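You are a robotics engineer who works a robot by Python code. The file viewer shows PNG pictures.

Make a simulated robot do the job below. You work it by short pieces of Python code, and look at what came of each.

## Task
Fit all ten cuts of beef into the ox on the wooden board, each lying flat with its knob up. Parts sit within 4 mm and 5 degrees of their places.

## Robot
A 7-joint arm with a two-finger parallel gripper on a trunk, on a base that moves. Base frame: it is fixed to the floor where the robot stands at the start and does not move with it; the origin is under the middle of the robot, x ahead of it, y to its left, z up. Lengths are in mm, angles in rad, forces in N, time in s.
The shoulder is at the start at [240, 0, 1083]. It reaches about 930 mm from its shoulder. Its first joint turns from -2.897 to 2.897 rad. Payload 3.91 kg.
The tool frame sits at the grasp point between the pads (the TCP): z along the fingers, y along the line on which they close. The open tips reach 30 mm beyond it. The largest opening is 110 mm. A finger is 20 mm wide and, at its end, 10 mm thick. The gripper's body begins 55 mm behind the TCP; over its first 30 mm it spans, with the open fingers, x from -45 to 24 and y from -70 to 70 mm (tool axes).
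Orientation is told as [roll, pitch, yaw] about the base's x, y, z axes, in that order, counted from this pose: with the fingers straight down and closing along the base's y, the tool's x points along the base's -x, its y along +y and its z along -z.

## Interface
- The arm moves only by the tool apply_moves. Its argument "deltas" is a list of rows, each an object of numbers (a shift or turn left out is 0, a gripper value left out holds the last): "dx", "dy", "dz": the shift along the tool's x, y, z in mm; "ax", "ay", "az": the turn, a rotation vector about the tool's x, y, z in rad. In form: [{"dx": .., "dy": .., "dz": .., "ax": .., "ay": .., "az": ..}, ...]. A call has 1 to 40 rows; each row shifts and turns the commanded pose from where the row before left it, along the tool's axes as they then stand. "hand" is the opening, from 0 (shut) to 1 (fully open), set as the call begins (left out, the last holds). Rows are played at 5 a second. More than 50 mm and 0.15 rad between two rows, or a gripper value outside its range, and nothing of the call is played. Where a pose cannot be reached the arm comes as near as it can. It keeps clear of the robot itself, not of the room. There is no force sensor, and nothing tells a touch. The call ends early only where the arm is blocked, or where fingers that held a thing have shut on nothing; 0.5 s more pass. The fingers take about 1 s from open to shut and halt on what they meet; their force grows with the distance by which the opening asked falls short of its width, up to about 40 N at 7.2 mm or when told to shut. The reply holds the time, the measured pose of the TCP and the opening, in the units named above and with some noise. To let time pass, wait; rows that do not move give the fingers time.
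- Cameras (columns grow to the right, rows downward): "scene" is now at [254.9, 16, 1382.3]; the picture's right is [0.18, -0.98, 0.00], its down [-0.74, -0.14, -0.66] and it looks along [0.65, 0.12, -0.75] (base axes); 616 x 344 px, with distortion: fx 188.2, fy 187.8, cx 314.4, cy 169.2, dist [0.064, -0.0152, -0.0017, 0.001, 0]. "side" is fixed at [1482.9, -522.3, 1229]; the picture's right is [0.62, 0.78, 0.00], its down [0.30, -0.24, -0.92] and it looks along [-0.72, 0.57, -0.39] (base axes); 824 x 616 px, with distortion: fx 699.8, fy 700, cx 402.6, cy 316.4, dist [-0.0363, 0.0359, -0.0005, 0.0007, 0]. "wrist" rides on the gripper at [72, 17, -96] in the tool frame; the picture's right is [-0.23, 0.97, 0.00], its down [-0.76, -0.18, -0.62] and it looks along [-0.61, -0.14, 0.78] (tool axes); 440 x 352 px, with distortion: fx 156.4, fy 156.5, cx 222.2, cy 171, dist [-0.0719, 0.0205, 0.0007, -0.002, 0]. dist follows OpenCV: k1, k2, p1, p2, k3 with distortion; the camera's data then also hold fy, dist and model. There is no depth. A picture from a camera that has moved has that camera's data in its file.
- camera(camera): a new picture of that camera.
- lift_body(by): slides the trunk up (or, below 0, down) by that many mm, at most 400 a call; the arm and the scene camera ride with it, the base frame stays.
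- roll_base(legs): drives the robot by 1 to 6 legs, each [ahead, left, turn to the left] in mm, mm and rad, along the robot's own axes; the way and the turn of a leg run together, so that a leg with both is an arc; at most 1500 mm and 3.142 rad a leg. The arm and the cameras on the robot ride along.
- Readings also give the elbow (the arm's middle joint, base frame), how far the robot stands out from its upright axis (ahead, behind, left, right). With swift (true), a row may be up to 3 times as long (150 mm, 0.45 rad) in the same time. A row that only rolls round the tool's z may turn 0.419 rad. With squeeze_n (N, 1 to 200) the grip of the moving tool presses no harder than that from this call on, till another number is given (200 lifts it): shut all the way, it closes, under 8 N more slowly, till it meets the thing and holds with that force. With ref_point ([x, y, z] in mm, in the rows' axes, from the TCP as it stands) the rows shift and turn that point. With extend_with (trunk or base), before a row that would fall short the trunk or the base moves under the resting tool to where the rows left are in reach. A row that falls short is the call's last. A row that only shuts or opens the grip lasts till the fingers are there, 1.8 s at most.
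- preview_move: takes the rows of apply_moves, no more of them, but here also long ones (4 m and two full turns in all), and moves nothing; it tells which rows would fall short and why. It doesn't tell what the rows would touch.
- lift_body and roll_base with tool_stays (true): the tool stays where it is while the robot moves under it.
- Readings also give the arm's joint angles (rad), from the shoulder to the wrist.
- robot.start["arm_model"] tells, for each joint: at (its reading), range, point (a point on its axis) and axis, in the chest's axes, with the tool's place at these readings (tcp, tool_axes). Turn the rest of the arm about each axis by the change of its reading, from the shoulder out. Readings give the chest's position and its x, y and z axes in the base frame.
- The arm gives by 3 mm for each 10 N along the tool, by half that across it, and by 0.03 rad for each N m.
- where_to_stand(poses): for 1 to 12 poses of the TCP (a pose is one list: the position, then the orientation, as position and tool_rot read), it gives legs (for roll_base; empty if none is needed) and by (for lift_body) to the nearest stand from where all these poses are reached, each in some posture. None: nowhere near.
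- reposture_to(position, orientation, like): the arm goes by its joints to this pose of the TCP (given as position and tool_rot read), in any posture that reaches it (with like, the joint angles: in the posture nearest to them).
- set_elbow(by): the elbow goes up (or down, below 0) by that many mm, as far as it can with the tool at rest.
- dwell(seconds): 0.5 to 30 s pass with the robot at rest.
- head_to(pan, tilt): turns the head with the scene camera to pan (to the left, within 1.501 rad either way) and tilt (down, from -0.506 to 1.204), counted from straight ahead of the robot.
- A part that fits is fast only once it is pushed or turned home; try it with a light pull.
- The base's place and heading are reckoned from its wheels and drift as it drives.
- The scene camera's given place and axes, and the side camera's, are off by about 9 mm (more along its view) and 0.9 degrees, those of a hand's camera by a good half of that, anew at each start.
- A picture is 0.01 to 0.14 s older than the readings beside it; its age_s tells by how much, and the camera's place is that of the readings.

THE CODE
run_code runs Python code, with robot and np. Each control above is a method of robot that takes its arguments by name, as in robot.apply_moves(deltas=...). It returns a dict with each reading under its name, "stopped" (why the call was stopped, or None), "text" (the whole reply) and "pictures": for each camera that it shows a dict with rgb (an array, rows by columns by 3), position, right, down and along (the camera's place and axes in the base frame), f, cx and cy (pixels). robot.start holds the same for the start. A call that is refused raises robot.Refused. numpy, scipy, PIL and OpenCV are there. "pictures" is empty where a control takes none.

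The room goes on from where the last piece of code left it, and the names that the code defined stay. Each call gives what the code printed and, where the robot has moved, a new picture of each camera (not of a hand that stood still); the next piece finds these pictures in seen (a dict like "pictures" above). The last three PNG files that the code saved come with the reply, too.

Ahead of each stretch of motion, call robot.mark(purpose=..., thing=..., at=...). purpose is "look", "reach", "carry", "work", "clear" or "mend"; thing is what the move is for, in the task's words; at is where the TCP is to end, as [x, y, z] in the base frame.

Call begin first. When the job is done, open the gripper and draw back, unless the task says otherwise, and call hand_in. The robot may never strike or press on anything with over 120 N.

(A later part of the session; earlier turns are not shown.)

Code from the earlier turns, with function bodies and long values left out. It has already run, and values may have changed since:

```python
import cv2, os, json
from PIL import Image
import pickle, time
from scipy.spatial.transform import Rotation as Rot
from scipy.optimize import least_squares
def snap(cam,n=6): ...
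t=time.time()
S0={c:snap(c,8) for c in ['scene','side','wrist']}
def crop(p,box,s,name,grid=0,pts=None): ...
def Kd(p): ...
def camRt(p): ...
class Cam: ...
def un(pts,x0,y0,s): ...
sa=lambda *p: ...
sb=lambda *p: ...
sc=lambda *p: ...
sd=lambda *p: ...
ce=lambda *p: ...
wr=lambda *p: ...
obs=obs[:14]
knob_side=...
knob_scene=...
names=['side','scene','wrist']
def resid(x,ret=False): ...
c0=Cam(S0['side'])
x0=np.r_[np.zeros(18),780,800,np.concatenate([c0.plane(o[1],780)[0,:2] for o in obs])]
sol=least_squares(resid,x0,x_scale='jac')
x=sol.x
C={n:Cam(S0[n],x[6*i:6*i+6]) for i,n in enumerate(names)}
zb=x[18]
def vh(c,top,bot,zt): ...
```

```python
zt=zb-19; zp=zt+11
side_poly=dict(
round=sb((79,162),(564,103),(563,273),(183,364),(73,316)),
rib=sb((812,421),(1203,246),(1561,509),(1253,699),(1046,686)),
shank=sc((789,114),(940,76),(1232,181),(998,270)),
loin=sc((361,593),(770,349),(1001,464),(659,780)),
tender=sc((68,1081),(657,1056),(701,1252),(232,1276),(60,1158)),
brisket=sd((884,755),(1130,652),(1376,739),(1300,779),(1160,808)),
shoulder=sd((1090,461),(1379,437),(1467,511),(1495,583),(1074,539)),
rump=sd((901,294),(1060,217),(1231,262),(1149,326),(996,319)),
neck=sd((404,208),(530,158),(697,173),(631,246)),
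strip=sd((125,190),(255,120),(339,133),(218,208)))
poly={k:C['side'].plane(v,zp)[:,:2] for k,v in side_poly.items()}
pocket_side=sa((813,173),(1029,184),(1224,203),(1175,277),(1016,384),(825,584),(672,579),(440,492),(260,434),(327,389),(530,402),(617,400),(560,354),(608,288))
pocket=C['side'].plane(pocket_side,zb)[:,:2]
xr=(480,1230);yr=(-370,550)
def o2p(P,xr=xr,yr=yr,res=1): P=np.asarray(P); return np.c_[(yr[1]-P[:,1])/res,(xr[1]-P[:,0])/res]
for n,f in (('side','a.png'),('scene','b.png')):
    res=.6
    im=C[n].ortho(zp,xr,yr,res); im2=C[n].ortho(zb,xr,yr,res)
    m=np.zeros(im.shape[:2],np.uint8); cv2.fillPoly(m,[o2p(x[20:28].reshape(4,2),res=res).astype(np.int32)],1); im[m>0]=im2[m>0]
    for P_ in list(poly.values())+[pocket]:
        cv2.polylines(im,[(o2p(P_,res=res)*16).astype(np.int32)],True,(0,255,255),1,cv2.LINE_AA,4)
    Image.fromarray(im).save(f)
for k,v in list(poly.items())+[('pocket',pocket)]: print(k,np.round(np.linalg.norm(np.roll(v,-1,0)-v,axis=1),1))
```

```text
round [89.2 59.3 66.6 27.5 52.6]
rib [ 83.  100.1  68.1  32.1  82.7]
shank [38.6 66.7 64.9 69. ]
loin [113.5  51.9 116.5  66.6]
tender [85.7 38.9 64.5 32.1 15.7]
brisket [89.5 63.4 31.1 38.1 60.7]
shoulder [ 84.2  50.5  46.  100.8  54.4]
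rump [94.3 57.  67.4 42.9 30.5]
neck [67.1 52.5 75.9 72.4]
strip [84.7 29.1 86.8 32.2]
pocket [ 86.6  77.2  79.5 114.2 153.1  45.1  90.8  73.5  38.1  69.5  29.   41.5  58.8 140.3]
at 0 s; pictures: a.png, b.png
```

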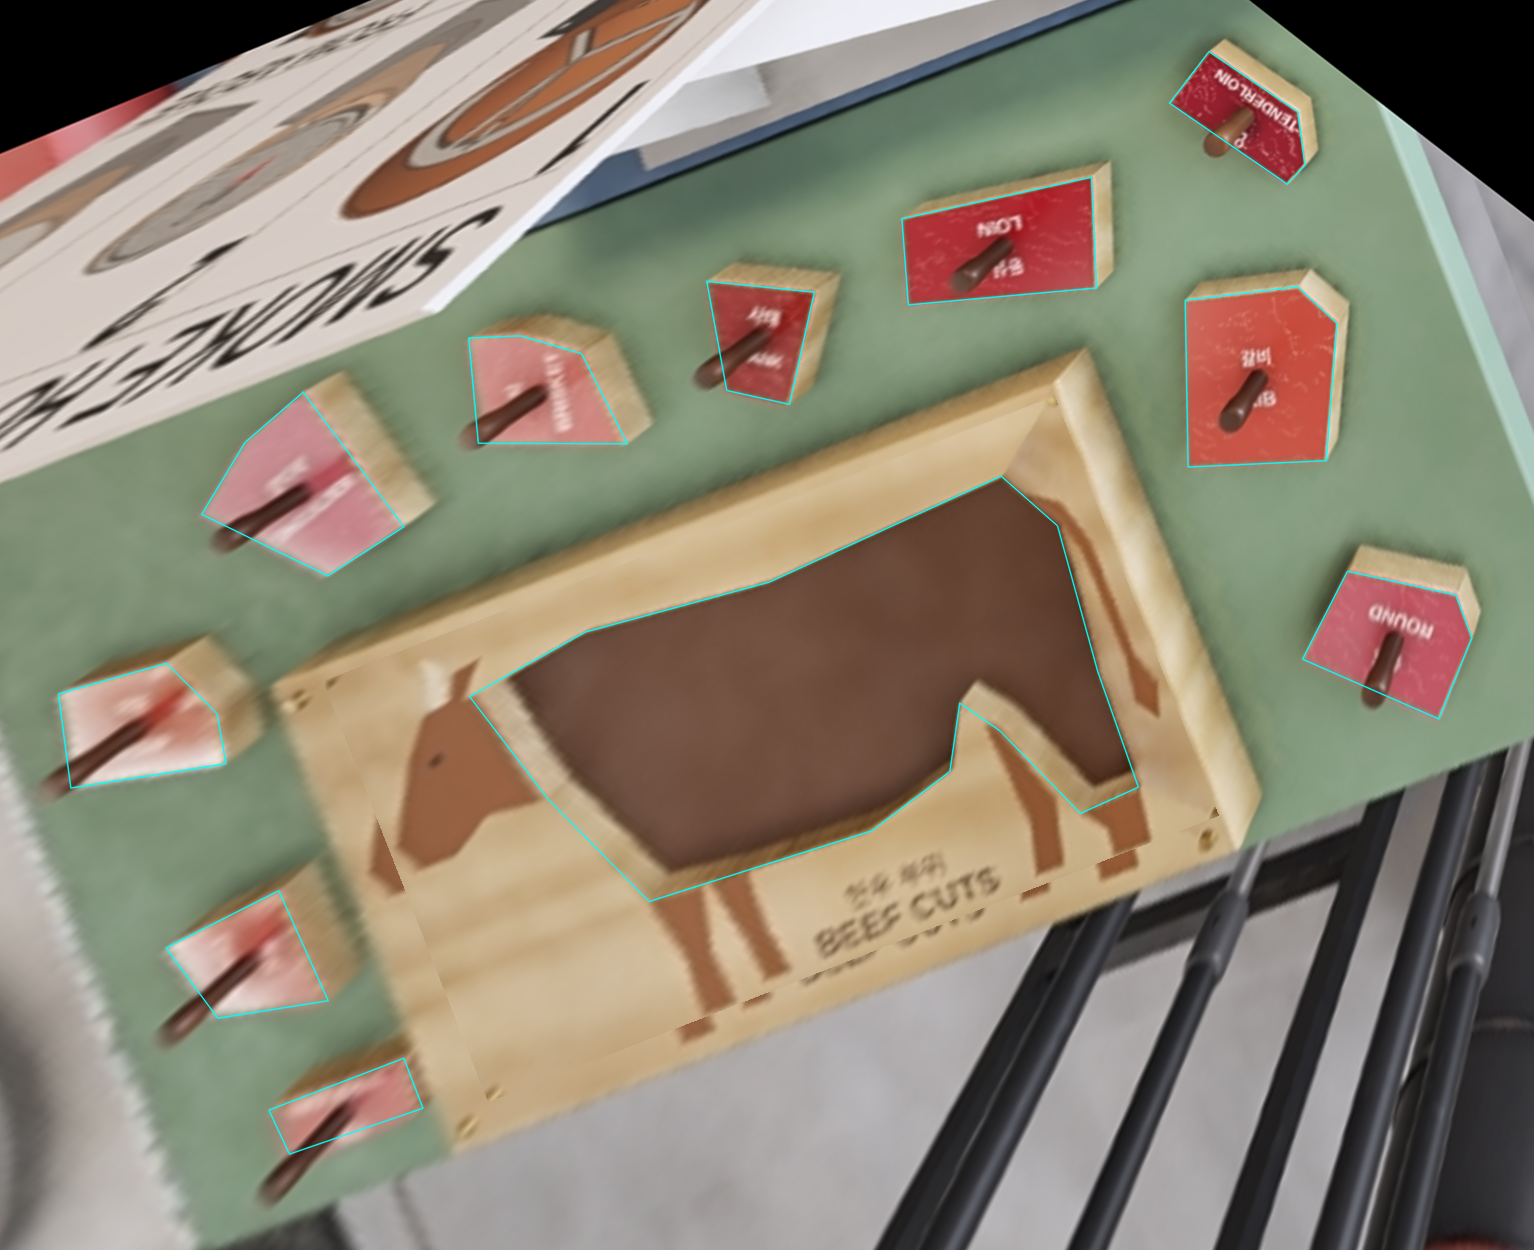

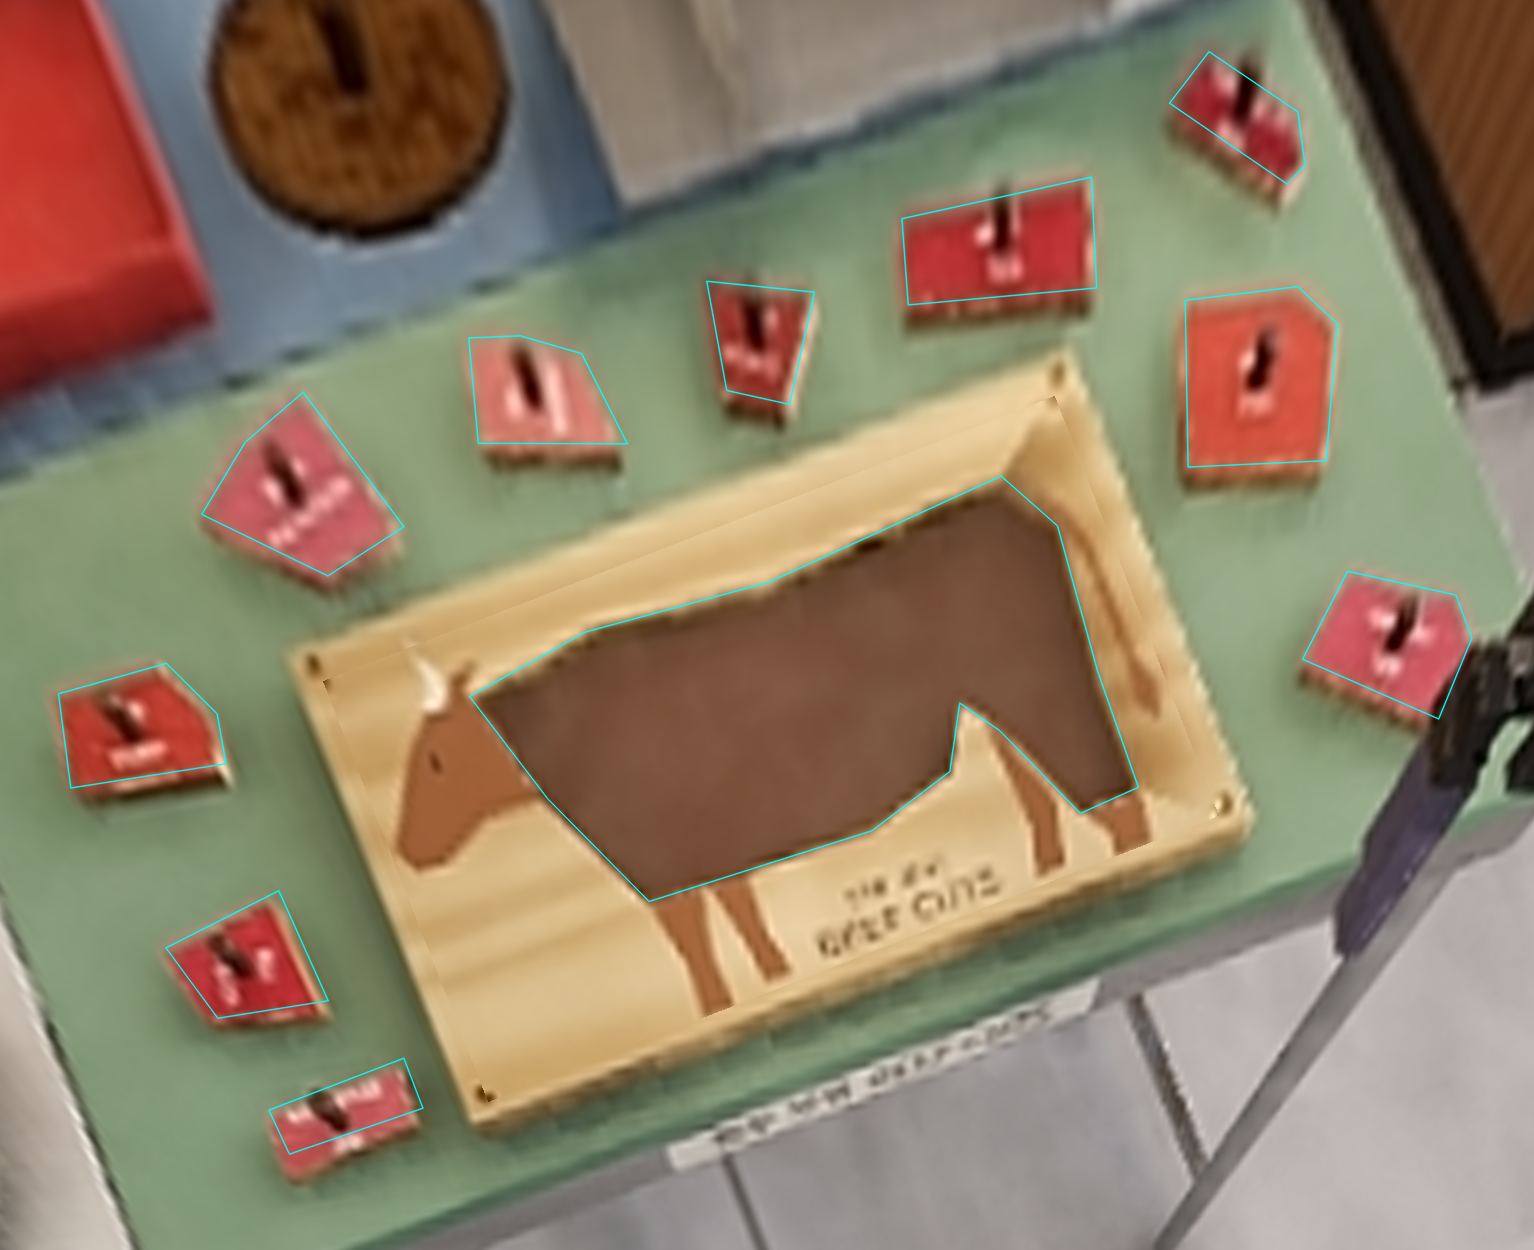

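```python
scr=x[20:28].reshape(4,2)
U=(scr[3]-scr[0]+scr[2]-scr[1]); U/=np.linalg.norm(U); V=np.array([-U[1],U[0]]); O=scr.mean(0)
print(U,V,O,np.linalg.norm(scr[3]-scr[0]),np.linalg.norm(scr[1]-scr[0]),np.degrees(np.arctan2(V[1],V[0])))
toB=lambda P:(np.asarray(P)-O)@np.array([U,V]).T
def area(P): return .5*np.sum(P[:,0]*np.roll(P[:,1],-1)-P[:,1]*np.roll(P[:,0],-1))
def cen(P):
    Q=np.roll(P,-1,0); c=P[:,0]*Q[:,1]-P[:,1]*Q[:,0]; return ((P+Q)*c[:,None]).sum(0)/(3*c.sum())
def R2(a): return np.array([[np.cos(a),-np.sin(a)],[np.sin(a),np.cos(a)]])
pk=toB(pocket); print(np.round(pk,1),area(pk),sum(abs(area(v)) for v in poly.values()))
ang=dict(loin=186,tender=146,rib=1,round=164,shank=-12,brisket=103,shoulder=37,rump=10,neck=-62,strip=200)
im=np.full((1100,1500,3),255,np.uint8)
def dr(P,off,col,lab=None,s=2.6):
    Q=np.c_[P[:,0]*s+off[0],-P[:,1]*s+off[1]]
    cv2.polylines(im,[(Q*16).astype(np.int32)],True,col,1,cv2.LINE_AA,4)
    for i in range(len(P)):
        m=(Q[i]+Q[(i+1)%len(P)])/2; cv2.putText(im,'%.0f'%np.linalg.norm(P[i]-P[(i+1)%len(P)]),(int(m[0])-8,int(m[1])),0,.45,(200,0,0),1)
    if lab: cv2.putText(im,lab,(off[0]-25,off[1]),0,.5,(0,0,0),1)
dr(pk,(700,300),(0,0,0))
for i,(k,a) in enumerate(ang.items()):
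    P_=poly[k]-cen(poly[k]); P_=np.c_[-P_[:,1],P_[:,0]]@R2(-np.radians(a)).T
    dr(P_,(170+(i%5)*290,680+(i//5)*280),(0,0,200),k); print(k,np.round(P_,1).tolist())
Image.fromarray(im).save('a.png')
```

```text
[ 0.365 -0.931] [0.931 0.365] [780.777  87.304] 470.7366327731686 270.8766644250225 21.390647437431184
[[-101.8  -58.3]
 [-136.    21.3]
 [-157.2   95.5]
 [ -78.5  106.2]
 [  35.1   93.8]
 [ 188.   102.3]
 [ 208.6   62.2]
 [ 199.2  -28. ]
 [ 196.6 -101.5]
 [ 158.5 -103.4]
 [ 131.4  -39.4]
 [ 115.2  -15.4]
 [  94.7  -51.5]
 [  38.2  -67.6]] -54532.965940777365 51700.648147627944
loin [[-53.0, 30.6], [60.5, 28.9], [58.9, -22.9], [-56.9, -35.9]]
tender [[-44.1, 19.0], [41.5, 18.3], [39.2, -20.6], [-25.3, -20.5], [-46.6, 3.5]]
rib [[39.8, -50.0], [-43.1, -52.4], [-43.1, 47.7], [24.6, 54.7], [47.6, 32.3]]
round [[-39.0, 37.9], [49.4, 25.9], [38.0, -32.3], [-28.4, -36.5], [-44.7, -14.4]]
shank [[25.7, -35.7], [-12.9, -35.4], [-38.3, 26.3], [26.3, 33.3]]
brisket [[-40.7, -46.1], [-20.3, 41.0], [42.5, 32.3], [36.8, 1.8], [18.2, -31.5]]
shoulder [[-17.6, -48.6], [-55.8, 26.4], [-9.0, 45.2], [36.9, 48.3], [36.6, -52.5]]
rump [[48.3, -30.1], [-45.9, -28.3], [-43.4, 28.7], [23.6, 35.5], [48.3, 0.4]]
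neck [[42.5, 30.3], [20.7, -33.1], [-31.2, -40.7], [-29.7, 35.2]]
strip [[-42.4, 16.1], [42.3, 14.6], [44.9, -14.4], [-41.9, -16.0]]
at 0 s; pictures: a.png
```

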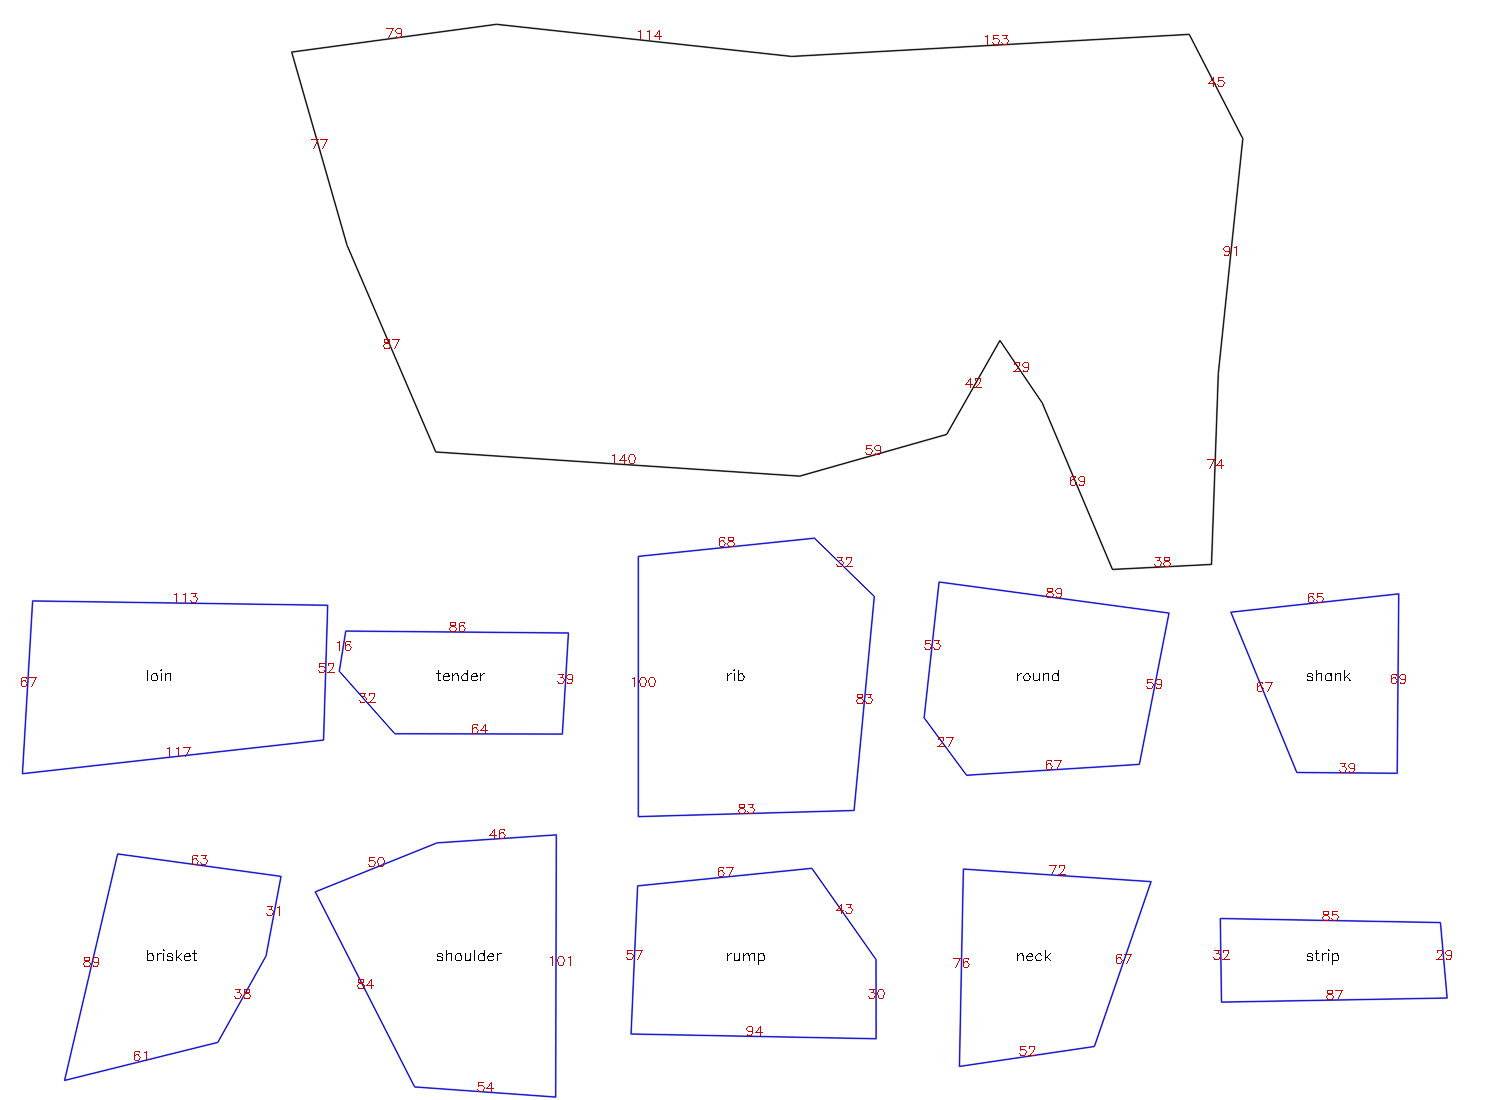

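```python
def tri(cams,uvs):
    A=np.zeros((3,3));b=np.zeros(3)
    for c,uv in zip(cams,uvs):
        r=c.ray(uv)[0]; r/=np.linalg.norm(r); M=np.eye(3)-np.outer(r,r); A+=M;b+=M@c.t
    X=np.linalg.solve(A,b); return X,[np.round(c.proj(X)-np.ravel(uv),1) for c,uv in zip(cams,uvs)]
print('sign',tri([C['side'],C['scene']],[(668,359),(398,51)]),tri([C['side'],C['scene']],[(751,203),(310,57)]))
Vx=dict(A=(-157,95),B=(-78,106),C=(35,94),D=(121,98.5),E=(188,102),F=(208.6,62),G=(205,31),H=(199,-28),I=(196.6,-101.5),J=(158.5,-103),K=(131,-39),L=(115,-15),M=(95,-51),N=(38,-67.6),O=(-46,-62),P=(-102,-58),Q=(-136,21),
 a=(-88,37),b=(-41,38),c=(29,40),d=(31,57),e=(51,17),f=(117,18),g=(118,38),h=(119,59))
cells=dict(round='gGHKL',rib='NObce',shank='IJKH',loin='BCca',tender='dhfec',brisket='NefLM',shoulder='PQabO',rump='GgDEF',neck='BaQA',strip='CDhd')
def rigid(Pa,Pb):
    a=Pa-Pa.mean(0); b=Pb-Pb.mean(0); th=np.arctan2((a[:,0]*b[:,1]-a[:,1]*b[:,0]).sum(),(a*b).sum()); t=Pb.mean(0)-R2(th)@Pa.mean(0); return th,t
fromB=lambda P:O+np.asarray(P)@np.array([U,V])
knob0={k:x[20+2*(14+i):22+2*(14+i)] for i,k in enumerate(knob_side)}
tgt0={}
for k,cs in cells.items():
    T=fromB([Vx[c] for c in cs]); th,t=rigid(poly[k],T); e=poly[k]@R2(th).T+t-T
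    tgt0[k]=(R2(th)@knob0[k]+t,th)
    print(k,'turn %.1f'%np.degrees(th),'from',knob0[k].round(1),'to',tgt0[k][0].round(1),'knob-centroid',(knob0[k]-cen(poly[k])).round(1),'err',np.linalg.norm(e,axis=1).round(1))
poses=[[*knob0[k],845,0,0,0.37] for k in ['tender','rump','strip','round','shoulder']]+[[*knob0[k],930,0,0,0.37] for k in ['tender','rump']]+[[*tgt0[k][0],855,0,0,0.37] for k in ['shank','rib','neck']]
print(robot.where_to_stand(poses=poses))
```

```text
sign (array([1308.399, -194.729, 1060.191]), [array([ 2.1, -2. ]), array([0.1, 0.3])]) (array([1159.512,  189.795, 1062.387]), [array([ 0.7, -1.1]), array([0.1, 0.3])])
round turn -139.0 from [ 841.9 -284.1] to [844.2 -58.1] knob-centroid [-4.1  1.8] err [1.5 1.1 0.8 2.7 0.8]
rib turn 16.7 from [ 999.4 -202.4] to [764.6  83.2] knob-centroid [-3.8  2.4] err [2.2 0.6 1.8 0.3 1.2]
shank turn 34.3 from [1025.1   97. ] to [778.7 -95. ] knob-centroid [-2.8  2.8] err [1.4 2.4 1.4 4. ]
loin turn -169.6 from [1079.5  -48.8] to [838.5 136.1] knob-centroid [-2.9  2.9] err [1.6 1.2 1.3 1.5]
tender turn -123.0 from [1157.4 -193.5] to [848.2  31.2] knob-centroid [-2.9  2.6] err [1.1 1.9 1.2 0.8 1. ]
brisket turn -77.2 from [990.4 231.3] to [792.6  13. ] knob-centroid [-2.9  3.3] err [1.6 2.9 2.6 2.6 1.9]
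shoulder turn -18.3 from [931.7 372.9] to [742.1 164.2] knob-centroid [-2.5  4.1] err [2.  0.8 0.2 0.9 1.2]
rump turn 7.6 from [790.7 470.4] to [897.9 -37. ] knob-centroid [-2.5  2.9] err [3.3 4.5 1.6 2.7 1.6]
neck turn 96.1 from [649.1 404.1] to [797.1 215. ] knob-centroid [-4.  4.] err [3.  2.  1.6 4.6]
strip turn -177.8 from [558.1 346.6] to [888.2  40.4] knob-centroid [-7.9  4.7] err [2.3 7.  4.6 4.6]
{'stopped': None, 'text': 'legs: [[375.0, 0.0, 0.0]]\nby: -300.0', 'legs': [[375.0, 0.0, 0.0]], 'by': -300.0, 'pictures': {}}
at 0 s; pictures: scene, wrist, side
```

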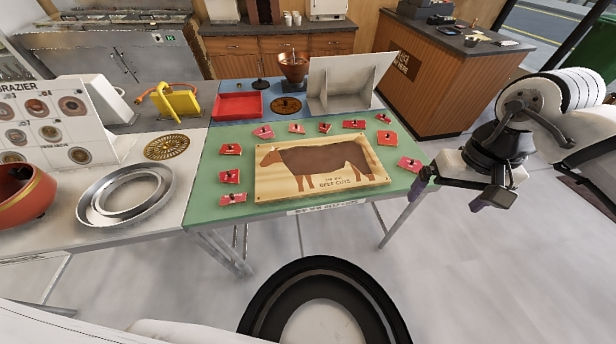

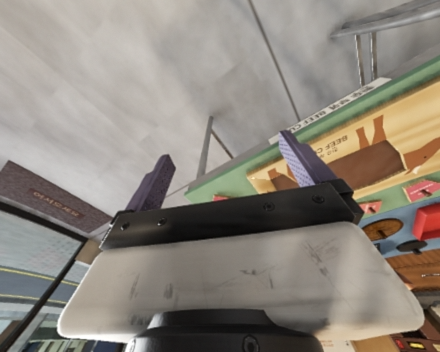

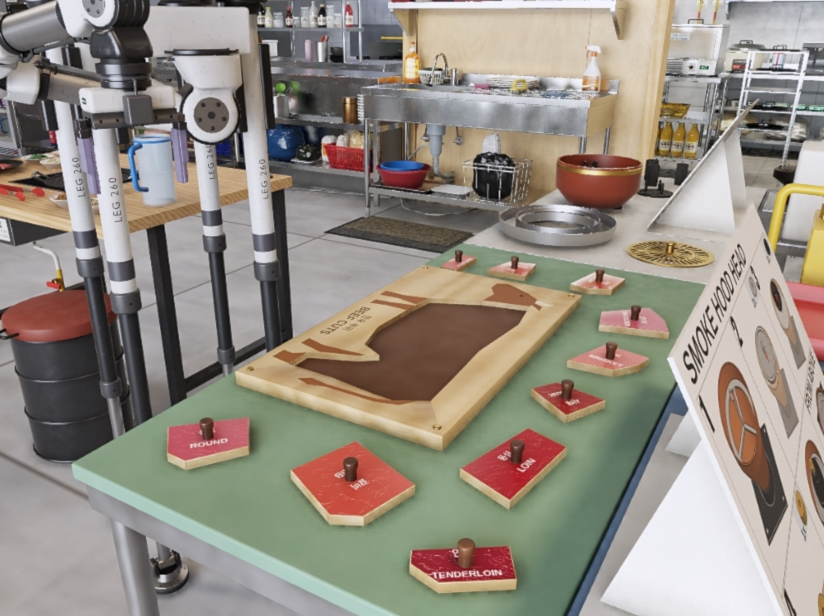

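```python
AM=robot.start['arm_model']; q0=np.array(AM['at']); QR=np.array(AM['range'])
def fk(q,allp=False):
    R=np.eye(3);t=np.zeros(3);pts=[]
    for i in range(7):
        p=np.array(AM['point'][i]);a=np.array(AM['axis'][i]);a=a/np.linalg.norm(a)
        pts.append(R@p+t)
        Ri=Rot.from_rotvec(a*(q[i]-q0[i])).as_matrix()
        t=t+R@(p-Ri@p);R=R@Ri
    o=(R@np.array(AM['tcp'])+t,R@np.array(AM['tool_axes']).T)
    return o+(pts,) if allp else o
R00=np.diag([-1.,1,-1])
def Rtool(rpy): return Rot.from_euler('xyz',rpy).as_matrix()@R00
def ik(p,yaw,qs):
    Rt=Rtool([0,0,yaw]); q=qs.copy()
    for it in range(200):
        pp,RR=fk(q); e=np.r_[(p-pp)/300,Rot.from_matrix(Rt@RR.T).as_rotvec()]
        if np.linalg.norm(e)<1e-4: break
        J=np.zeros((6,7))
        for i in range(7):
            d=q.copy(); d[i]+=1e-5; p2,R2_=fk(d); J[:,i]=np.r_[(p2-pp)/300,Rot.from_matrix(R2_@RR.T).as_rotvec()]/1e-5
        e*=min(1,.1/np.linalg.norm(e))
        q=q+J.T@np.linalg.solve(J@J.T+1e-4*np.eye(6),e)
    return q,np.linalg.norm(p-fk(q)[0])
base=np.array([275,-110]); hd=0.0
ch=np.r_[base+R2(hd)@[140,0],1083]
print('to table edge',600-base@V)
for k in cells:
    for nm,p in (('pick',np.r_[knob0[k],845]),('place',np.r_[tgt0[k][0],855])):
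        pc=p-ch; pc[:2]=R2(-hd)@pc[:2]
        q,e=ik(pc,-1.0-hd,q0); el=fk(q,True)[2][3]
        print(k,nm,q.round(2),round(e,1),'elbow',(el+ch).round(0),'yaw range',np.degrees([-1.0-(3-q[6]),-1.0+(q[6]+3)]).round(0))
```

```text
to table edge 384.063003114301
round pick [ 1.6   1.67 -1.72  2.26 -1.58  1.39 -1.49] 0.0 elbow [ 538. -470. 1115.] yaw range [-315.   29.]
round place [ 0.99  1.85 -1.77  2.38 -1.51  1.23 -0.8 ] 0.0 elbow [ 734. -382. 1177.] yaw range [-275.   69.]
rib pick [ 1.09  1.69 -1.75  1.83 -1.5   1.37 -1.41] 0.0 elbow [ 712. -411. 1119.] yaw range [-310.   34.]
rib place [ 0.47  2.02 -1.84  2.43 -1.45  1.06 -0.28] 0.0 elbow [ 822. -230. 1232.] yaw range [-245.   99.]
shank pick [ 0.38  1.76 -1.84  1.6  -1.38  1.3  -0.97] 0.0 elbow [ 858. -210. 1141.] yaw range [-285.   59.]
shank place [ 1.2   1.85 -1.75  2.59 -1.57  1.24 -0.78] 0.0 elbow [ 674. -421. 1177.] yaw range [-274.   70.]
loin pick [ 0.63  1.7  -1.79  1.53 -1.43  1.36 -1.28] 0.0 elbow [ 824. -294. 1121.] yaw range [-302.   41.]
loin place [ 0.35  1.96 -1.87  2.14 -1.38  1.12 -0.45] 0.0 elbow [ 843. -193. 1210.] yaw range [-255.   89.]
tender pick [ 0.68  1.62 -1.75  1.11 -1.45  1.44 -1.72] 0.0 elbow [ 817. -308. 1094.] yaw range [-328.   16.]
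tender place [ 0.69  1.91 -1.81  2.29 -1.46  1.18 -0.61] 0.0 elbow [ 801. -301. 1195.] yaw range [-264.   80.]
brisket pick [ 0.06  1.78 -1.9   1.45 -1.32  1.28 -0.82] 0.0 elbow [ 871.  -97. 1145.] yaw range [-276.   68.]
brisket place [ 0.76  1.94 -1.8   2.47 -1.5   1.14 -0.49] 0.0 elbow [ 784. -318. 1207.] yaw range [-257.   87.]
shoulder pick [-0.32  1.76 -1.97  1.17 -1.23  1.29 -0.73] 0.0 elbow [ 842.   34. 1138.] yaw range [-271.   73.]
shoulder place [ 0.16  2.09 -1.91  2.31 -1.36  0.99 -0.15] 0.0 elbow [ 834. -128. 1252.] yaw range [-238.  106.]
rump pick [-0.63  1.81 -2.08  1.14 -1.12  1.24 -0.5 ] 0.0 elbow [ 782.  124. 1153.] yaw range [-258.   86.]
rump place [ 0.87  1.84 -1.78  2.2  -1.47  1.25 -0.86] 0.0 elbow [ 766. -355. 1171.] yaw range [-279.   65.]
neck pick [-0.65  2.06 -2.17  1.68 -1.06  0.99 -0.12] 0.0 elbow [ 758.  112. 1233.] yaw range [-236.  108.]
neck place [ 0.08  2.02 -1.93  2.06 -1.31  1.06 -0.31] 0.0 elbow [ 847. -102. 1227.] yaw range [-247.   97.]
strip pick [-0.8   2.26 -2.3   1.96 -0.97  0.77  0.09] 0.0 elbow [ 699.  119. 1293.] yaw range [-224.  120.]
strip place [ 0.65  1.88 -1.81  2.16 -1.43  1.2  -0.69] 0.0 elbow [ 812. -290. 1185.] yaw range [-269.   75.]
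at 0 s; pictures: none, as the robot has not moved
```

```python
robot.mark(purpose='reach',thing='shank cut of beef',at=[754,-311,1051])
r=robot.roll_base(legs=[[245,-90,0]])
print(r['text'])
last=r
S1={c:snap(c,4) for c in ['scene','side','wrist']}
print(robot.camera(camera='wrist').keys())
crop(S1['scene'],(130,60,480,300),4,'a.png',20);crop(S1['wrist'],(0,0,440,352),3,'b.png',40);
```

```text
clock: 2.2
position: [756.0, -305.2, 1050.9]
tool_rot: [-0.002, -0.001, 0.005]
width: 109.9
joint angles: [1.833, 1.784, -1.157, 2.201, -1.15, 1.765, -2.688]
elbow: [423.1, -432.9, 1171.7]
trunk travel left (down, up): [-598.0, 84.0]
robot x, y, heading: [243.7, -88.6, 0.005]
stands out: [559.0, 340.0, 340.0, 419.0]
chest position: [384.0, -87.0, 1082.2]
chest axes: [[1.0, 0.0049, -0.0003], [-0.0049, 1.0, 0.0001], [0.0003, -0.0001, 1.0]]
head pan, tilt: [0.185, 0.853]
dict_keys(['stopped', 'text', 'taken', 'pictures'])
at 2 s; pictures: scene, wrist, side, a.png, b.png
```

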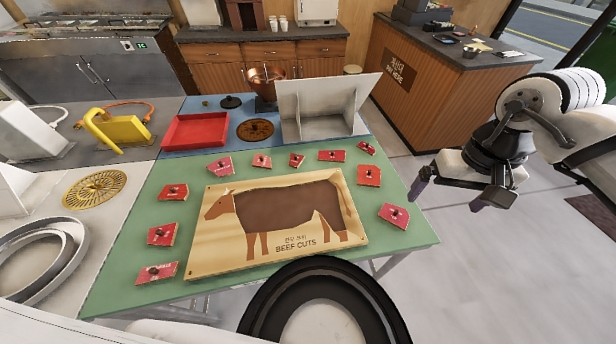

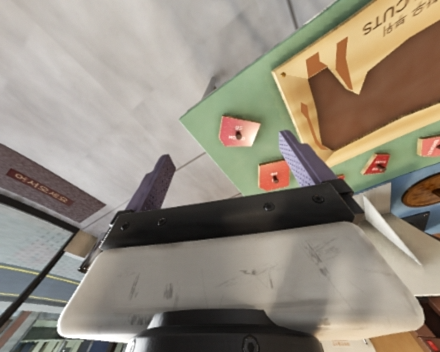

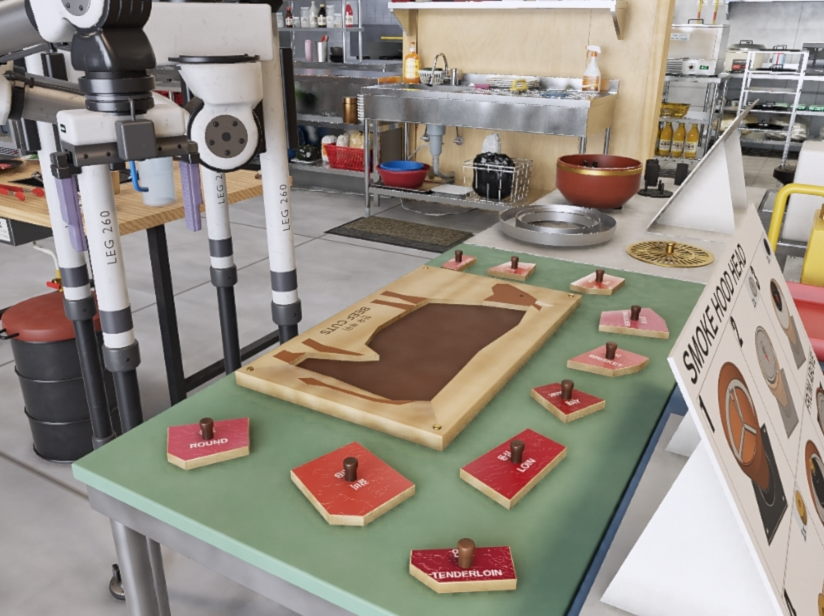

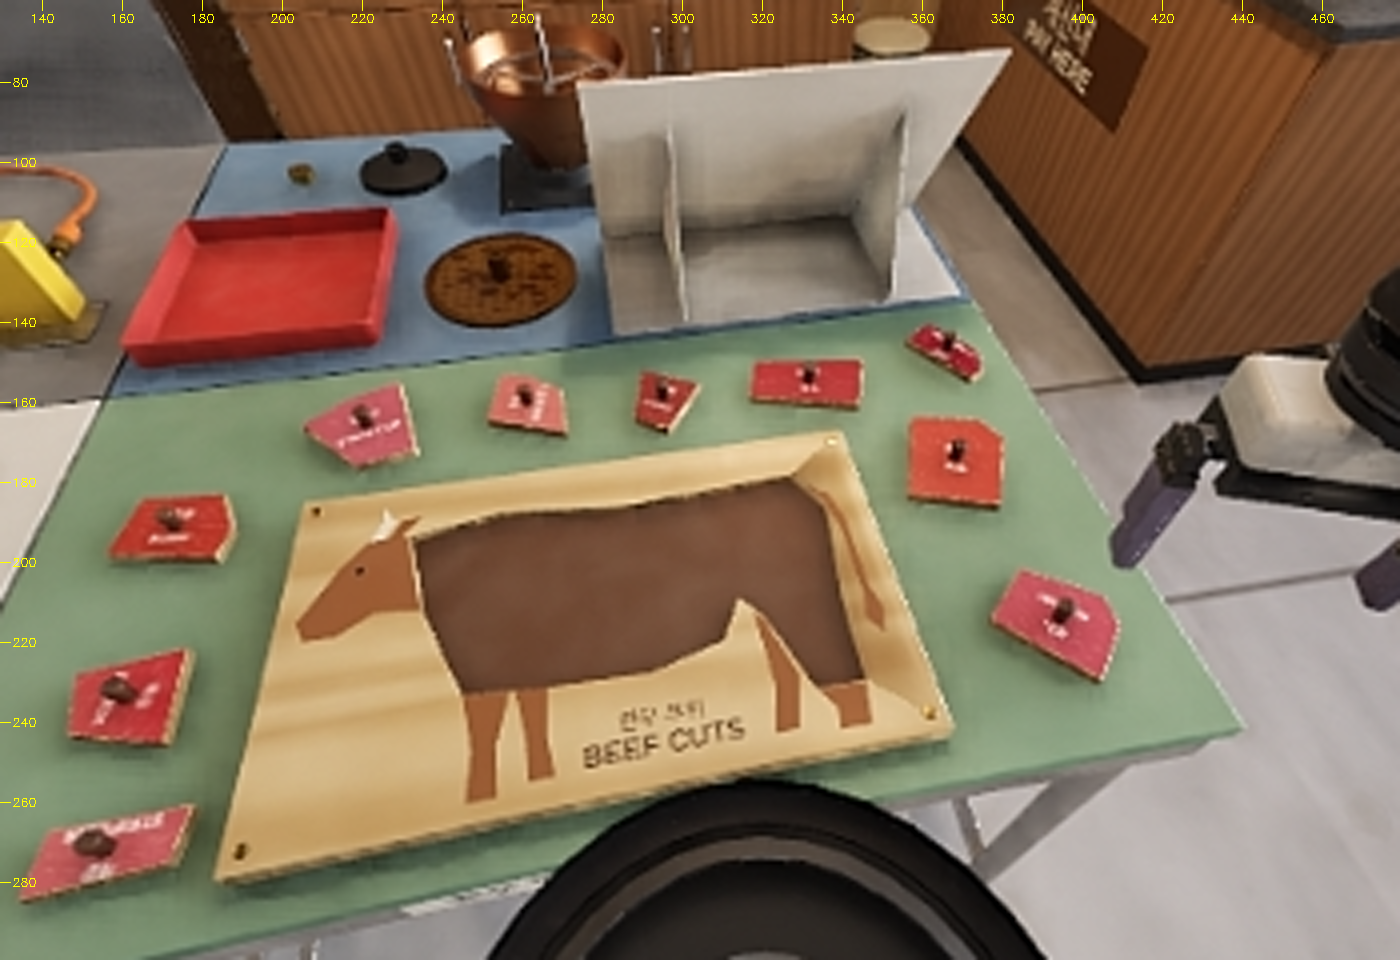

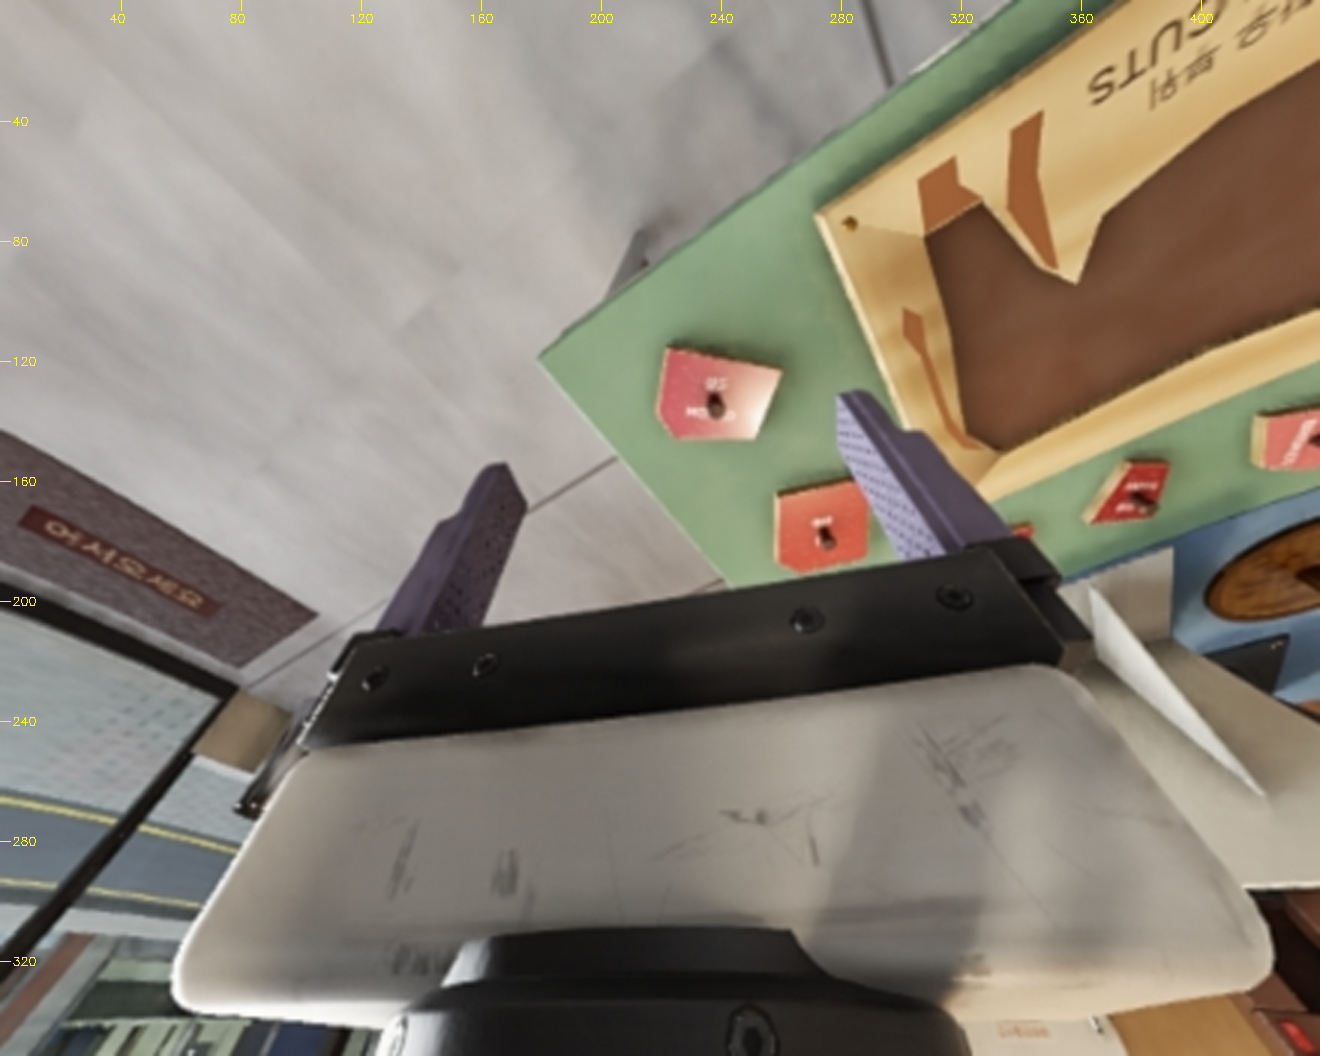

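```python
from scipy.ndimage import map_coordinates, gaussian_filter1d
import scipy.linalg as sla
PAR={};PRI={}
def addp(n,v,s,m=None):
    PAR[n]=np.array(v,float).ravel().copy(); PRI[n]=((PAR[n].copy() if m is None else np.array(m,float).ravel()),np.broadcast_to(np.array(s,float),PAR[n].shape).copy())
addp('side',x[0:6],[8,8,10,.012,.012,.012],np.zeros(6)); addp('scene',x[6:12],[5,5,8,.009,.009,.009],np.zeros(6)); addp('wrist',x[12:18],[3,3,4.5,.005,.005,.005],np.zeros(6))
addp('roll',[0,0,0],[5,5,.01])
addp('Z',[zb,19,8,11],[20,2,1.5,1.5])   # board top, board height, pocket depth, piece thickness
PK='ABCDEFGHIJKLMNOPQ'
addp('pocket',fromB([Vx[c] for c in PK]),8)
bp=lambda uv:C['side'].plane(uv,zb)[:,:2]
addp('board',bp(sa((795,38),(1427,161),(872,724),(41,466))),8)
chains=dict(leg1=sa((813,173),(706,160),(641,143),(620,157),(686,176),(765,198)),leg2=sa((761,200),(662,190),(601,177),(581,190),(644,204),(722,221)),
 leg3=sa((540,395),(396,364),(336,333),(305,351),(373,385),(480,396)),leg4=sa((276,393),(235,380),(190,404),(258,433)),head=sd((380,394),(443,355),(428,319),(464,291),(530,294),(640,346),(702,386)))
for k,v in chains.items(): addp(k,bp(v),8)
poly['strip']=C['scene'].plane(ce((134,737),(148,678),(331,645),(318,700)),zp)[:,:2][[3,0,1,2]]
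for k in cells:
    c_=cen(poly[k]); th=tgt0[k][1]
    a0=np.arctan2(U[1],U[0])-th   # piece frame = board frame when in place
    addp('sh_'+k,(poly[k]-c_)@R2(-a0).T,4)
    addp('p0_'+k,[*c_,a0],[15,15,.02])
STATE={k:('table','p0_'+k) for k in cells}
def p3(P2,z): P2=np.reshape(P2,(-1,2)); return np.c_[P2,np.full(len(P2),z)]
def vcam(v,P=None):
    P=P or PAR
    R,t=v['R'],v['t']; d=P[v['cam']]
    t=t+R@d[:3]; R=R@Rot.from_rotvec(d[3:6]).as_matrix()
    if v.get('noise'):
        d=P[v['noise']]; t=t+d[:3]; R=Rot.from_rotvec(d[3:]).as_matrix()@R
    if v.get('pre'):
        d=P['roll']; Rz=Rot.from_rotvec([0,0,d[2]]).as_matrix(); t=Rz@t+[d[0],d[1],0]; R=Rz@R
    return R,t
def VC(v):
    c=Cam(v['pic']); c.R,c.t=vcam(v); return c
def ppose(st,P=None,v=None):
    # rotation, origin (centre of top face)
    P=P or PAR; kind,n=st; p=P[n]; Z=P['Z']
    if kind=='table': return Rot.from_rotvec([0,0,p[2]]).as_matrix(),np.r_[p[:2],Z[0]-Z[1]+Z[3]]
    if kind=='pocket': return Rot.from_rotvec([0,0,p[2]]).as_matrix(),np.r_[p[:2],Z[0]-Z[2]+Z[3]]
    if kind=='free': return Rot.from_rotvec([p[4],p[5],0]).as_matrix()@Rot.from_rotvec([0,0,p[2]]).as_matrix(),np.r_[p[:2],p[3]]
def verts(o,v,P=None):
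    P=P or PAR
    if o in cells:
        R,t=ppose(v['state'][o],P,v); return p3(P['sh_'+o],0)@R.T+t
    return p3(P[o],P['Z'][0])
def deps(o,v):
    d=[v['cam'],'Z']+([v['noise']] if v.get('noise') else [])+(['roll'] if v.get('pre') else [])
    return d+(['sh_'+o,v['state'][o][1]] if o in cells else [o])
VIEWS=[]
# nominal mount of the hand camera in the tool frame
Rw0,tw0=camRt(S0['wrist']); Rm=np.array(AM['tool_axes'])@Rw0; tm=np.array([71.6,17.2,-96.4])
def toolof(pw):
    R,t=camRt(pw); Rt=R@Rm.T; return Rt,t-Rt@tm
def addview(pic,cam,pre=False,pw=None,width=110,name=''):
    R,t=camRt(pic); v=dict(pic=pic,cam=cam,R=R,t=t,pre=pre,state=dict(STATE),meas={},width=width,name=name,tool=toolof(pw if pw is not None else pic))
    if cam!='side':
        v['noise']='n%d'%len(VIEWS); addp(v['noise'],np.zeros(6),[.3,.3,.3,.0015,.0015,.0015])
    VIEWS.append(v); return v
bodymask=np.zeros((352,440),np.uint8)
cv2.fillPoly(bodymask,[(np.array([(345,625),(950,540),(1030,528),(1068,572),(1100,640),(1090,690),(1285,950),(1285,1056),(160,1056),(165,970),(235,800),(285,735)])/3).astype(np.int32)],1)
def inconv(Q,P2,m):
    s=np.sign(area(P2)); E=np.roll(P2,-1,0)-P2; N=np.c_[E[:,1],-E[:,0]]*s; N/=np.linalg.norm(N,axis=1)[:,None]
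    return (((Q[:,None,:]-P2)*N).sum(-1)).max(1)<m
def boxhit(Pt,t,R,o,lo,hi):
    a=(Pt-o)@R; d=(t-o)@R-a
    with np.errstate(all='ignore'):
        t1=(np.array(lo)-a)/d; t2=(np.array(hi)-a)/d
    tn=np.minimum(t1,t2).max(1); tf=np.maximum(t1,t2).min(1); return (tn<tf)&(tf>0)&(tn<1)
def occl(Pt,o,v,c):
    bad=np.zeros(len(Pt),bool); t=c.t; m=2.2*np.linalg.norm(Pt.mean(0)-t)/c.K[0,0]
    at=lambda z:(Pt+(t-Pt)*((z-Pt[:,2])/(t[2]-Pt[:,2]))[:,None])[:,:2]
    for k,st in v['state'].items():
        R,p=ppose(st); W=verts(k,v)
        for dz in (0,5,10,15,20,23):
            if p[2]+dz>=Pt[0,2]-1: bad|=np.linalg.norm(at(p[2]+dz)-cen(W[:,:2]),axis=1)<8+m
        if k!=o:
            for z in np.linspace(p[2]-11,p[2],5):
                if z>Pt[:,2].mean()+(1.5 if o in cells else -2): bad|=inconv(at(z),W[:,:2],m if (o not in cells or z>Pt[:,2].mean()+3) else 0.3)
    if o in cells and v['state'][o][0]=='table': bad|=inconv(at(PAR['Z'][0]),PAR['board'].reshape(-1,2),m)
    Rt,pt=v['tool']; w=v['width']/2; mm=m*.8+1
    for s in (1,-1):
        ys=sorted([s*(w-mm),s*(w+11+mm)]); bad|=boxhit(Pt,t,Rt,pt,[-11-mm,ys[0],-60],[11+mm,ys[1],30+mm])
        ys=sorted([s*(w-mm),s*(w+19+mm)]); bad|=boxhit(Pt,t,Rt,pt,[-12-mm,ys[0],-60],[12+mm,ys[1],3+mm])
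    if v['cam']!='wrist':
        bad|=boxhit(Pt,t,Rt,pt,[-55,-110,-260],[55,110,-45])|boxhit(Pt,t,Rt,pt,[40,-25,-150],[110,60,-70])
    return bad
def measure(v,rng=3,objs=None):
    c=VC(v); img=v['pic']['img']; H,W_=img.shape[:2]
    red=img[...,0]-1.17*img[...,1]; lum=img[...,1]; woodg=img[...,0]
    if objs is None: v['meas']={}; v['pts']={}
    for o in (objs or ['pocket','board']+list(chains)+list(v['state'])):
        X=verts(o,v); n=len(X); sg=np.sign(area(X[:,:2])); out=[]; v['pts'][o]=[]
        for i in range(n-1 if o in chains else n):
            a,b=X[i],X[(i+1)%n]; e=(b-a)/np.linalg.norm(b-a); nrm=np.array([e[1],-e[0],0])*sg  # outward
            mid=(a+b)/2
            cc=(np.array([a,b])-c.t)@c.R
            if (cc[:,2]<20).all(): continue
            face=(c.t-mid)@nrm; lev=0; sig=.12
            ch=red if o in cells else (woodg if o=='board' else -lum)   # high inside
            if o in('pocket','board'):
                h=PAR['Z'][2 if o=='pocket' else 1]
                if (face<0)==(o=='pocket'):
                    if o=='board': continue
                    tt=c.proj(mid+e)-c.proj(mid); tt/=np.linalg.norm(tt); d_=c.proj(mid-[0,0,h])-c.proj(mid); wpx=abs(tt[0]*d_[1]-tt[1]*d_[0])
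                    if wpx>3.5: lev=1; a=a-[0,0,h]; b=b-[0,0,h]; sig=.2
                    elif wpx>.4: continue
            L=np.linalg.norm(b-a); s=np.linspace(0,1,int(L/.7)); Pt=a+np.outer(s,b-a); cc=(Pt-c.t)@c.R
            ok=(cc[:,2]>20)&(np.hypot(cc[:,0],cc[:,1])<1.8*cc[:,2])
            if ok.sum()<6: continue
            Pt=Pt[ok]; s=s[ok]; uv=c.proj(Pt); tg=c.proj(Pt+e*.1)-uv; tg/=np.linalg.norm(tg,axis=1)[:,None]
            nn=np.c_[tg[:,1],-tg[:,0]]; nn*=np.sign(((c.proj(Pt+nrm*.1)-uv)*nn).sum(1))[:,None]
            ok=(uv[:,0]>rng+3)&(uv[:,0]<W_-rng-4)&(uv[:,1]>rng+3)&(uv[:,1]<H-rng-4)&(np.linalg.norm(uv-uv[0],axis=1)>2.2)&(np.linalg.norm(uv-uv[-1],axis=1)>2.2)
            if ok.sum()<6: continue
            ok&=~occl(Pt,o,v,c)
            if v['cam']=='wrist': ok&=bodymask[np.clip(uv[:,1].astype(int)+2,0,351),np.clip(uv[:,0].astype(int),0,439)]==0
            if ok.sum()<6: continue
            uv,nn,s=uv[ok],nn[ok],s[ok]
            ds=np.arange(-rng-1.5,rng+1.51,.25); G=uv[:,None,:]+ds[None,:,None]*nn[:,None,:]
            pr=map_coordinates(ch,[G[...,1],G[...,0]],order=1,mode='nearest')
            g=-gaussian_filter1d(pr,2.4,axis=1,order=1)*4
            j=(g[:,6:-6]*np.exp(-.5*(ds[6:-6]/(1.3*rng))**2)).argmax(1)+6; I=np.arange(len(j)); g0,g1,g2=g[I,j-1],g[I,j],g[I,j+1]
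            d=ds[j]+.25*np.clip(.5*(g0-g2)/(g0-2*g1+g2-1e-9),-1,1)
            ok=(g1>(22 if lev else 11))&(g1>=g0)&(g1>=g2)&(g1>.45*np.percentile(g1,80))
            if ok.sum()<max(6,.4*len(ok)): continue
            uv,nn,s,d=uv[ok],nn[ok],s[ok],d[ok]
            A=np.c_[np.ones(len(s)),s-s.mean()]; co=np.array([np.median(d),0])
            for it in range(8):
                r_=d-A@co; w=1/(1+(r_/.3)**2); co=np.linalg.solve(A.T@(A*w[:,None])+1e-9*np.eye(2),A.T@(w*d))
            ok=abs(d-A@co)<.6
            if ok.mean()<.6: continue
            uv,nn,s,d=uv[ok],nn[ok],s[ok],d[ok]; dd=(A@co)[ok]
            st_=np.linalg.norm(np.diff(uv,axis=0),axis=1); lp=np.minimum(st_,2*np.median(st_)).sum()
            if lp<4: continue
            ii=[int(.21*len(s)),int(.79*len(s))]; pp=uv[ii]+dd[ii,None]*nn[ii]
            ry=c.ray(pp)@c.R; mag=np.linalg.norm((c.ray(pp+nn[ii]*.1)@c.R-ry),axis=1)*10*c.K[0,0]
            sg_=np.hypot(sig,.6/np.sqrt(lp))*(1.3 if v['cam']=='scene' else 1)
            for q_ in range(2): out.append([i,(i+1)%n,lev,*ry[q_],sg_*mag[q_]])
            v['pts'][o].append(uv+d[:,None]*nn)
        if out: v['meas'][o]=np.array(out)
        else: v['meas'].pop(o,None)
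def block(o,v,P):
    M=v['meas'][o]; R,t=vcam(v,P); X=verts(o,v,P); dz=np.outer(M[:,2],[0,0,P['Z'][2]])
    a=(X[M[:,0].astype(int)]-dz-t)@R; b=(X[M[:,1].astype(int)]-dz-t)@R; n=np.cross(a,b)
    return (n*M[:,3:6]).sum(1)/np.hypot(n[:,0],n[:,1])*v['pic']['f']/M[:,6]
EXTRA=[]  # (deps, fn)
def solve(views=None,free=None,it=4,extra=True,verbose=True):
    views=VIEWS if views is None else views
    B=[(deps(o,v),(lambda P,o=o,v=v:block(o,v,P)),True) for v in views for o in v['meas']]+([(d,f,False) for d,f in EXTRA] if extra else [])
    if free is None: free=list(PAR)
    B=[b for b in B if any(d in free for d in b[0])]
    off={};N=0
    for n in free: off[n]=N;N+=len(PAR[n])
    for _ in range(it):
        Hh=np.zeros((N,N));g=np.zeros(N);rr=[]
        for n in free:
            m,s=PRI[n]; i=np.arange(off[n],off[n]+len(s)); Hh[i,i]+=1/s**2; g[i]+=(PAR[n]-m)/s**2
        for d,f,rob in B:
            r=f(PAR); J=[];idx=[]
            for n in d:
                if n not in off: continue
                for j in range(len(PAR[n])):
                    o_=PAR[n][j]; PAR[n][j]=o_+1e-5; J.append((f(PAR)-r)/1e-5); PAR[n][j]=o_; idx.append(off[n]+j)
            J=np.array(J).T; w=1/(1+(r/2.5)**2) if rob else np.ones(len(r))
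            Hh[np.ix_(idx,idx)]+=J.T@(J*w[:,None]); g[idx]+=J.T@(w*r)
            if rob: rr+=list(r)
        dx=-np.linalg.solve(Hh,g)
        for n in free: PAR[n]+=dx[off[n]:off[n]+len(PAR[n])]
    sdv=np.sqrt(np.diag(np.linalg.inv(Hh))); rr=np.abs(rr)
    if verbose: print('n',len(rr),'med %.2f'%np.median(rr),'>3: %.2f'%(rr>3).mean())
    return {n:sdv[off[n]:off[n]+len(PAR[n])] for n in free}
def show(v,box=None,s=3,name='a.png',pts=True):
    c=VC(v); im=v['pic']['rgb']; box=box or (0,0,im.shape[1],im.shape[0]); o=crop(im,box,s,None,40)
    T=lambda uv:((uv-[box[0],box[1]]+.5)*s-.5)
    for ob in ['pocket','board']+list(chains)+list(v['state']):
        X=verts(ob,v)
        for i in range(len(X)-(ob in chains)):
            Pt=X[i]+np.outer(np.linspace(0,1,15),X[(i+1)%len(X)]-X[i]); cc=(Pt-c.t)@c.R; ok=(cc[:,2]>10)&(np.hypot(cc[:,0],cc[:,1])<2*cc[:,2])
            if ok.sum()>1: cv2.polylines(o,[(T(c.proj(Pt[ok]))*16).astype(np.int32)],False,(0,255,255),1,cv2.LINE_AA,4)
        if pts:
            for pp in v.get('pts',{}).get(ob,[]):
                for u in T(pp[::4]): cv2.circle(o,(int(round(u[0])),int(round(u[1]))),1,(0,0,255),-1)
    Image.fromarray(o).save(name)
for k in cells: EXTRA.append((['sh_'+k],lambda P,k=k:cen(P['sh_'+k].reshape(-1,2))/.02))
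v0=addview(S0['side'],'side',pw=S0['wrist']); v1=addview(S0['scene'],'scene',True,S0['wrist']); v2=addview(S0['wrist'],'wrist',True)
v3=addview(S1['scene'],'scene',pw=S1['wrist']); v4=addview(S1['wrist'],'wrist')
print(toolof(S1['wrist']),S1['scene']['position'])
t=time.time()
for rng in (3,2,1.5,1.5):
    for v in VIEWS: measure(v,rng)
    SD=solve()
print(time.time()-t)
for n in ['side','scene','wrist','roll','Z']: print(n,PAR[n],SD[n])
show(v0,(150,235,690,600),3,'a.png');show(v3,(125,130,425,295),5,'b.png');show(v4,(200,0,440,200),5,'c.png')
```

```text
(array([[-1.   , -0.005,  0.001],
       [-0.005,  1.   ,  0.001],
       [-0.001,  0.001, -1.   ]]), array([ 755.565, -304.781, 1051.449])) [ 499.3  -70.3 1382.2]
n 370 med 0.14 >3: 0.00
n 396 med 0.15 >3: 0.00
n 382 med 0.13 >3: 0.00
n 398 med 0.13 >3: 0.00
6.515280485153198
side [ 2.999  4.765 -4.261 -0.001  0.    -0.007] [3.224 3.187 3.899 0.001 0.003 0.001]
scene [ 5.84   5.755  8.234 -0.002  0.015 -0.003] [1.628 2.317 2.896 0.002 0.003 0.003]
wrist [ 2.238  2.19  -4.059  0.005 -0.003 -0.001] [1.713 2.096 2.728 0.003 0.002 0.003]
roll [-0.645  0.174  0.002] [1.297 1.548 0.002]
Z [814.857  19.406   7.694  10.772] [3.332 1.207 0.188 1.202]
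at 2 s; pictures: a.png, b.png, c.png
```

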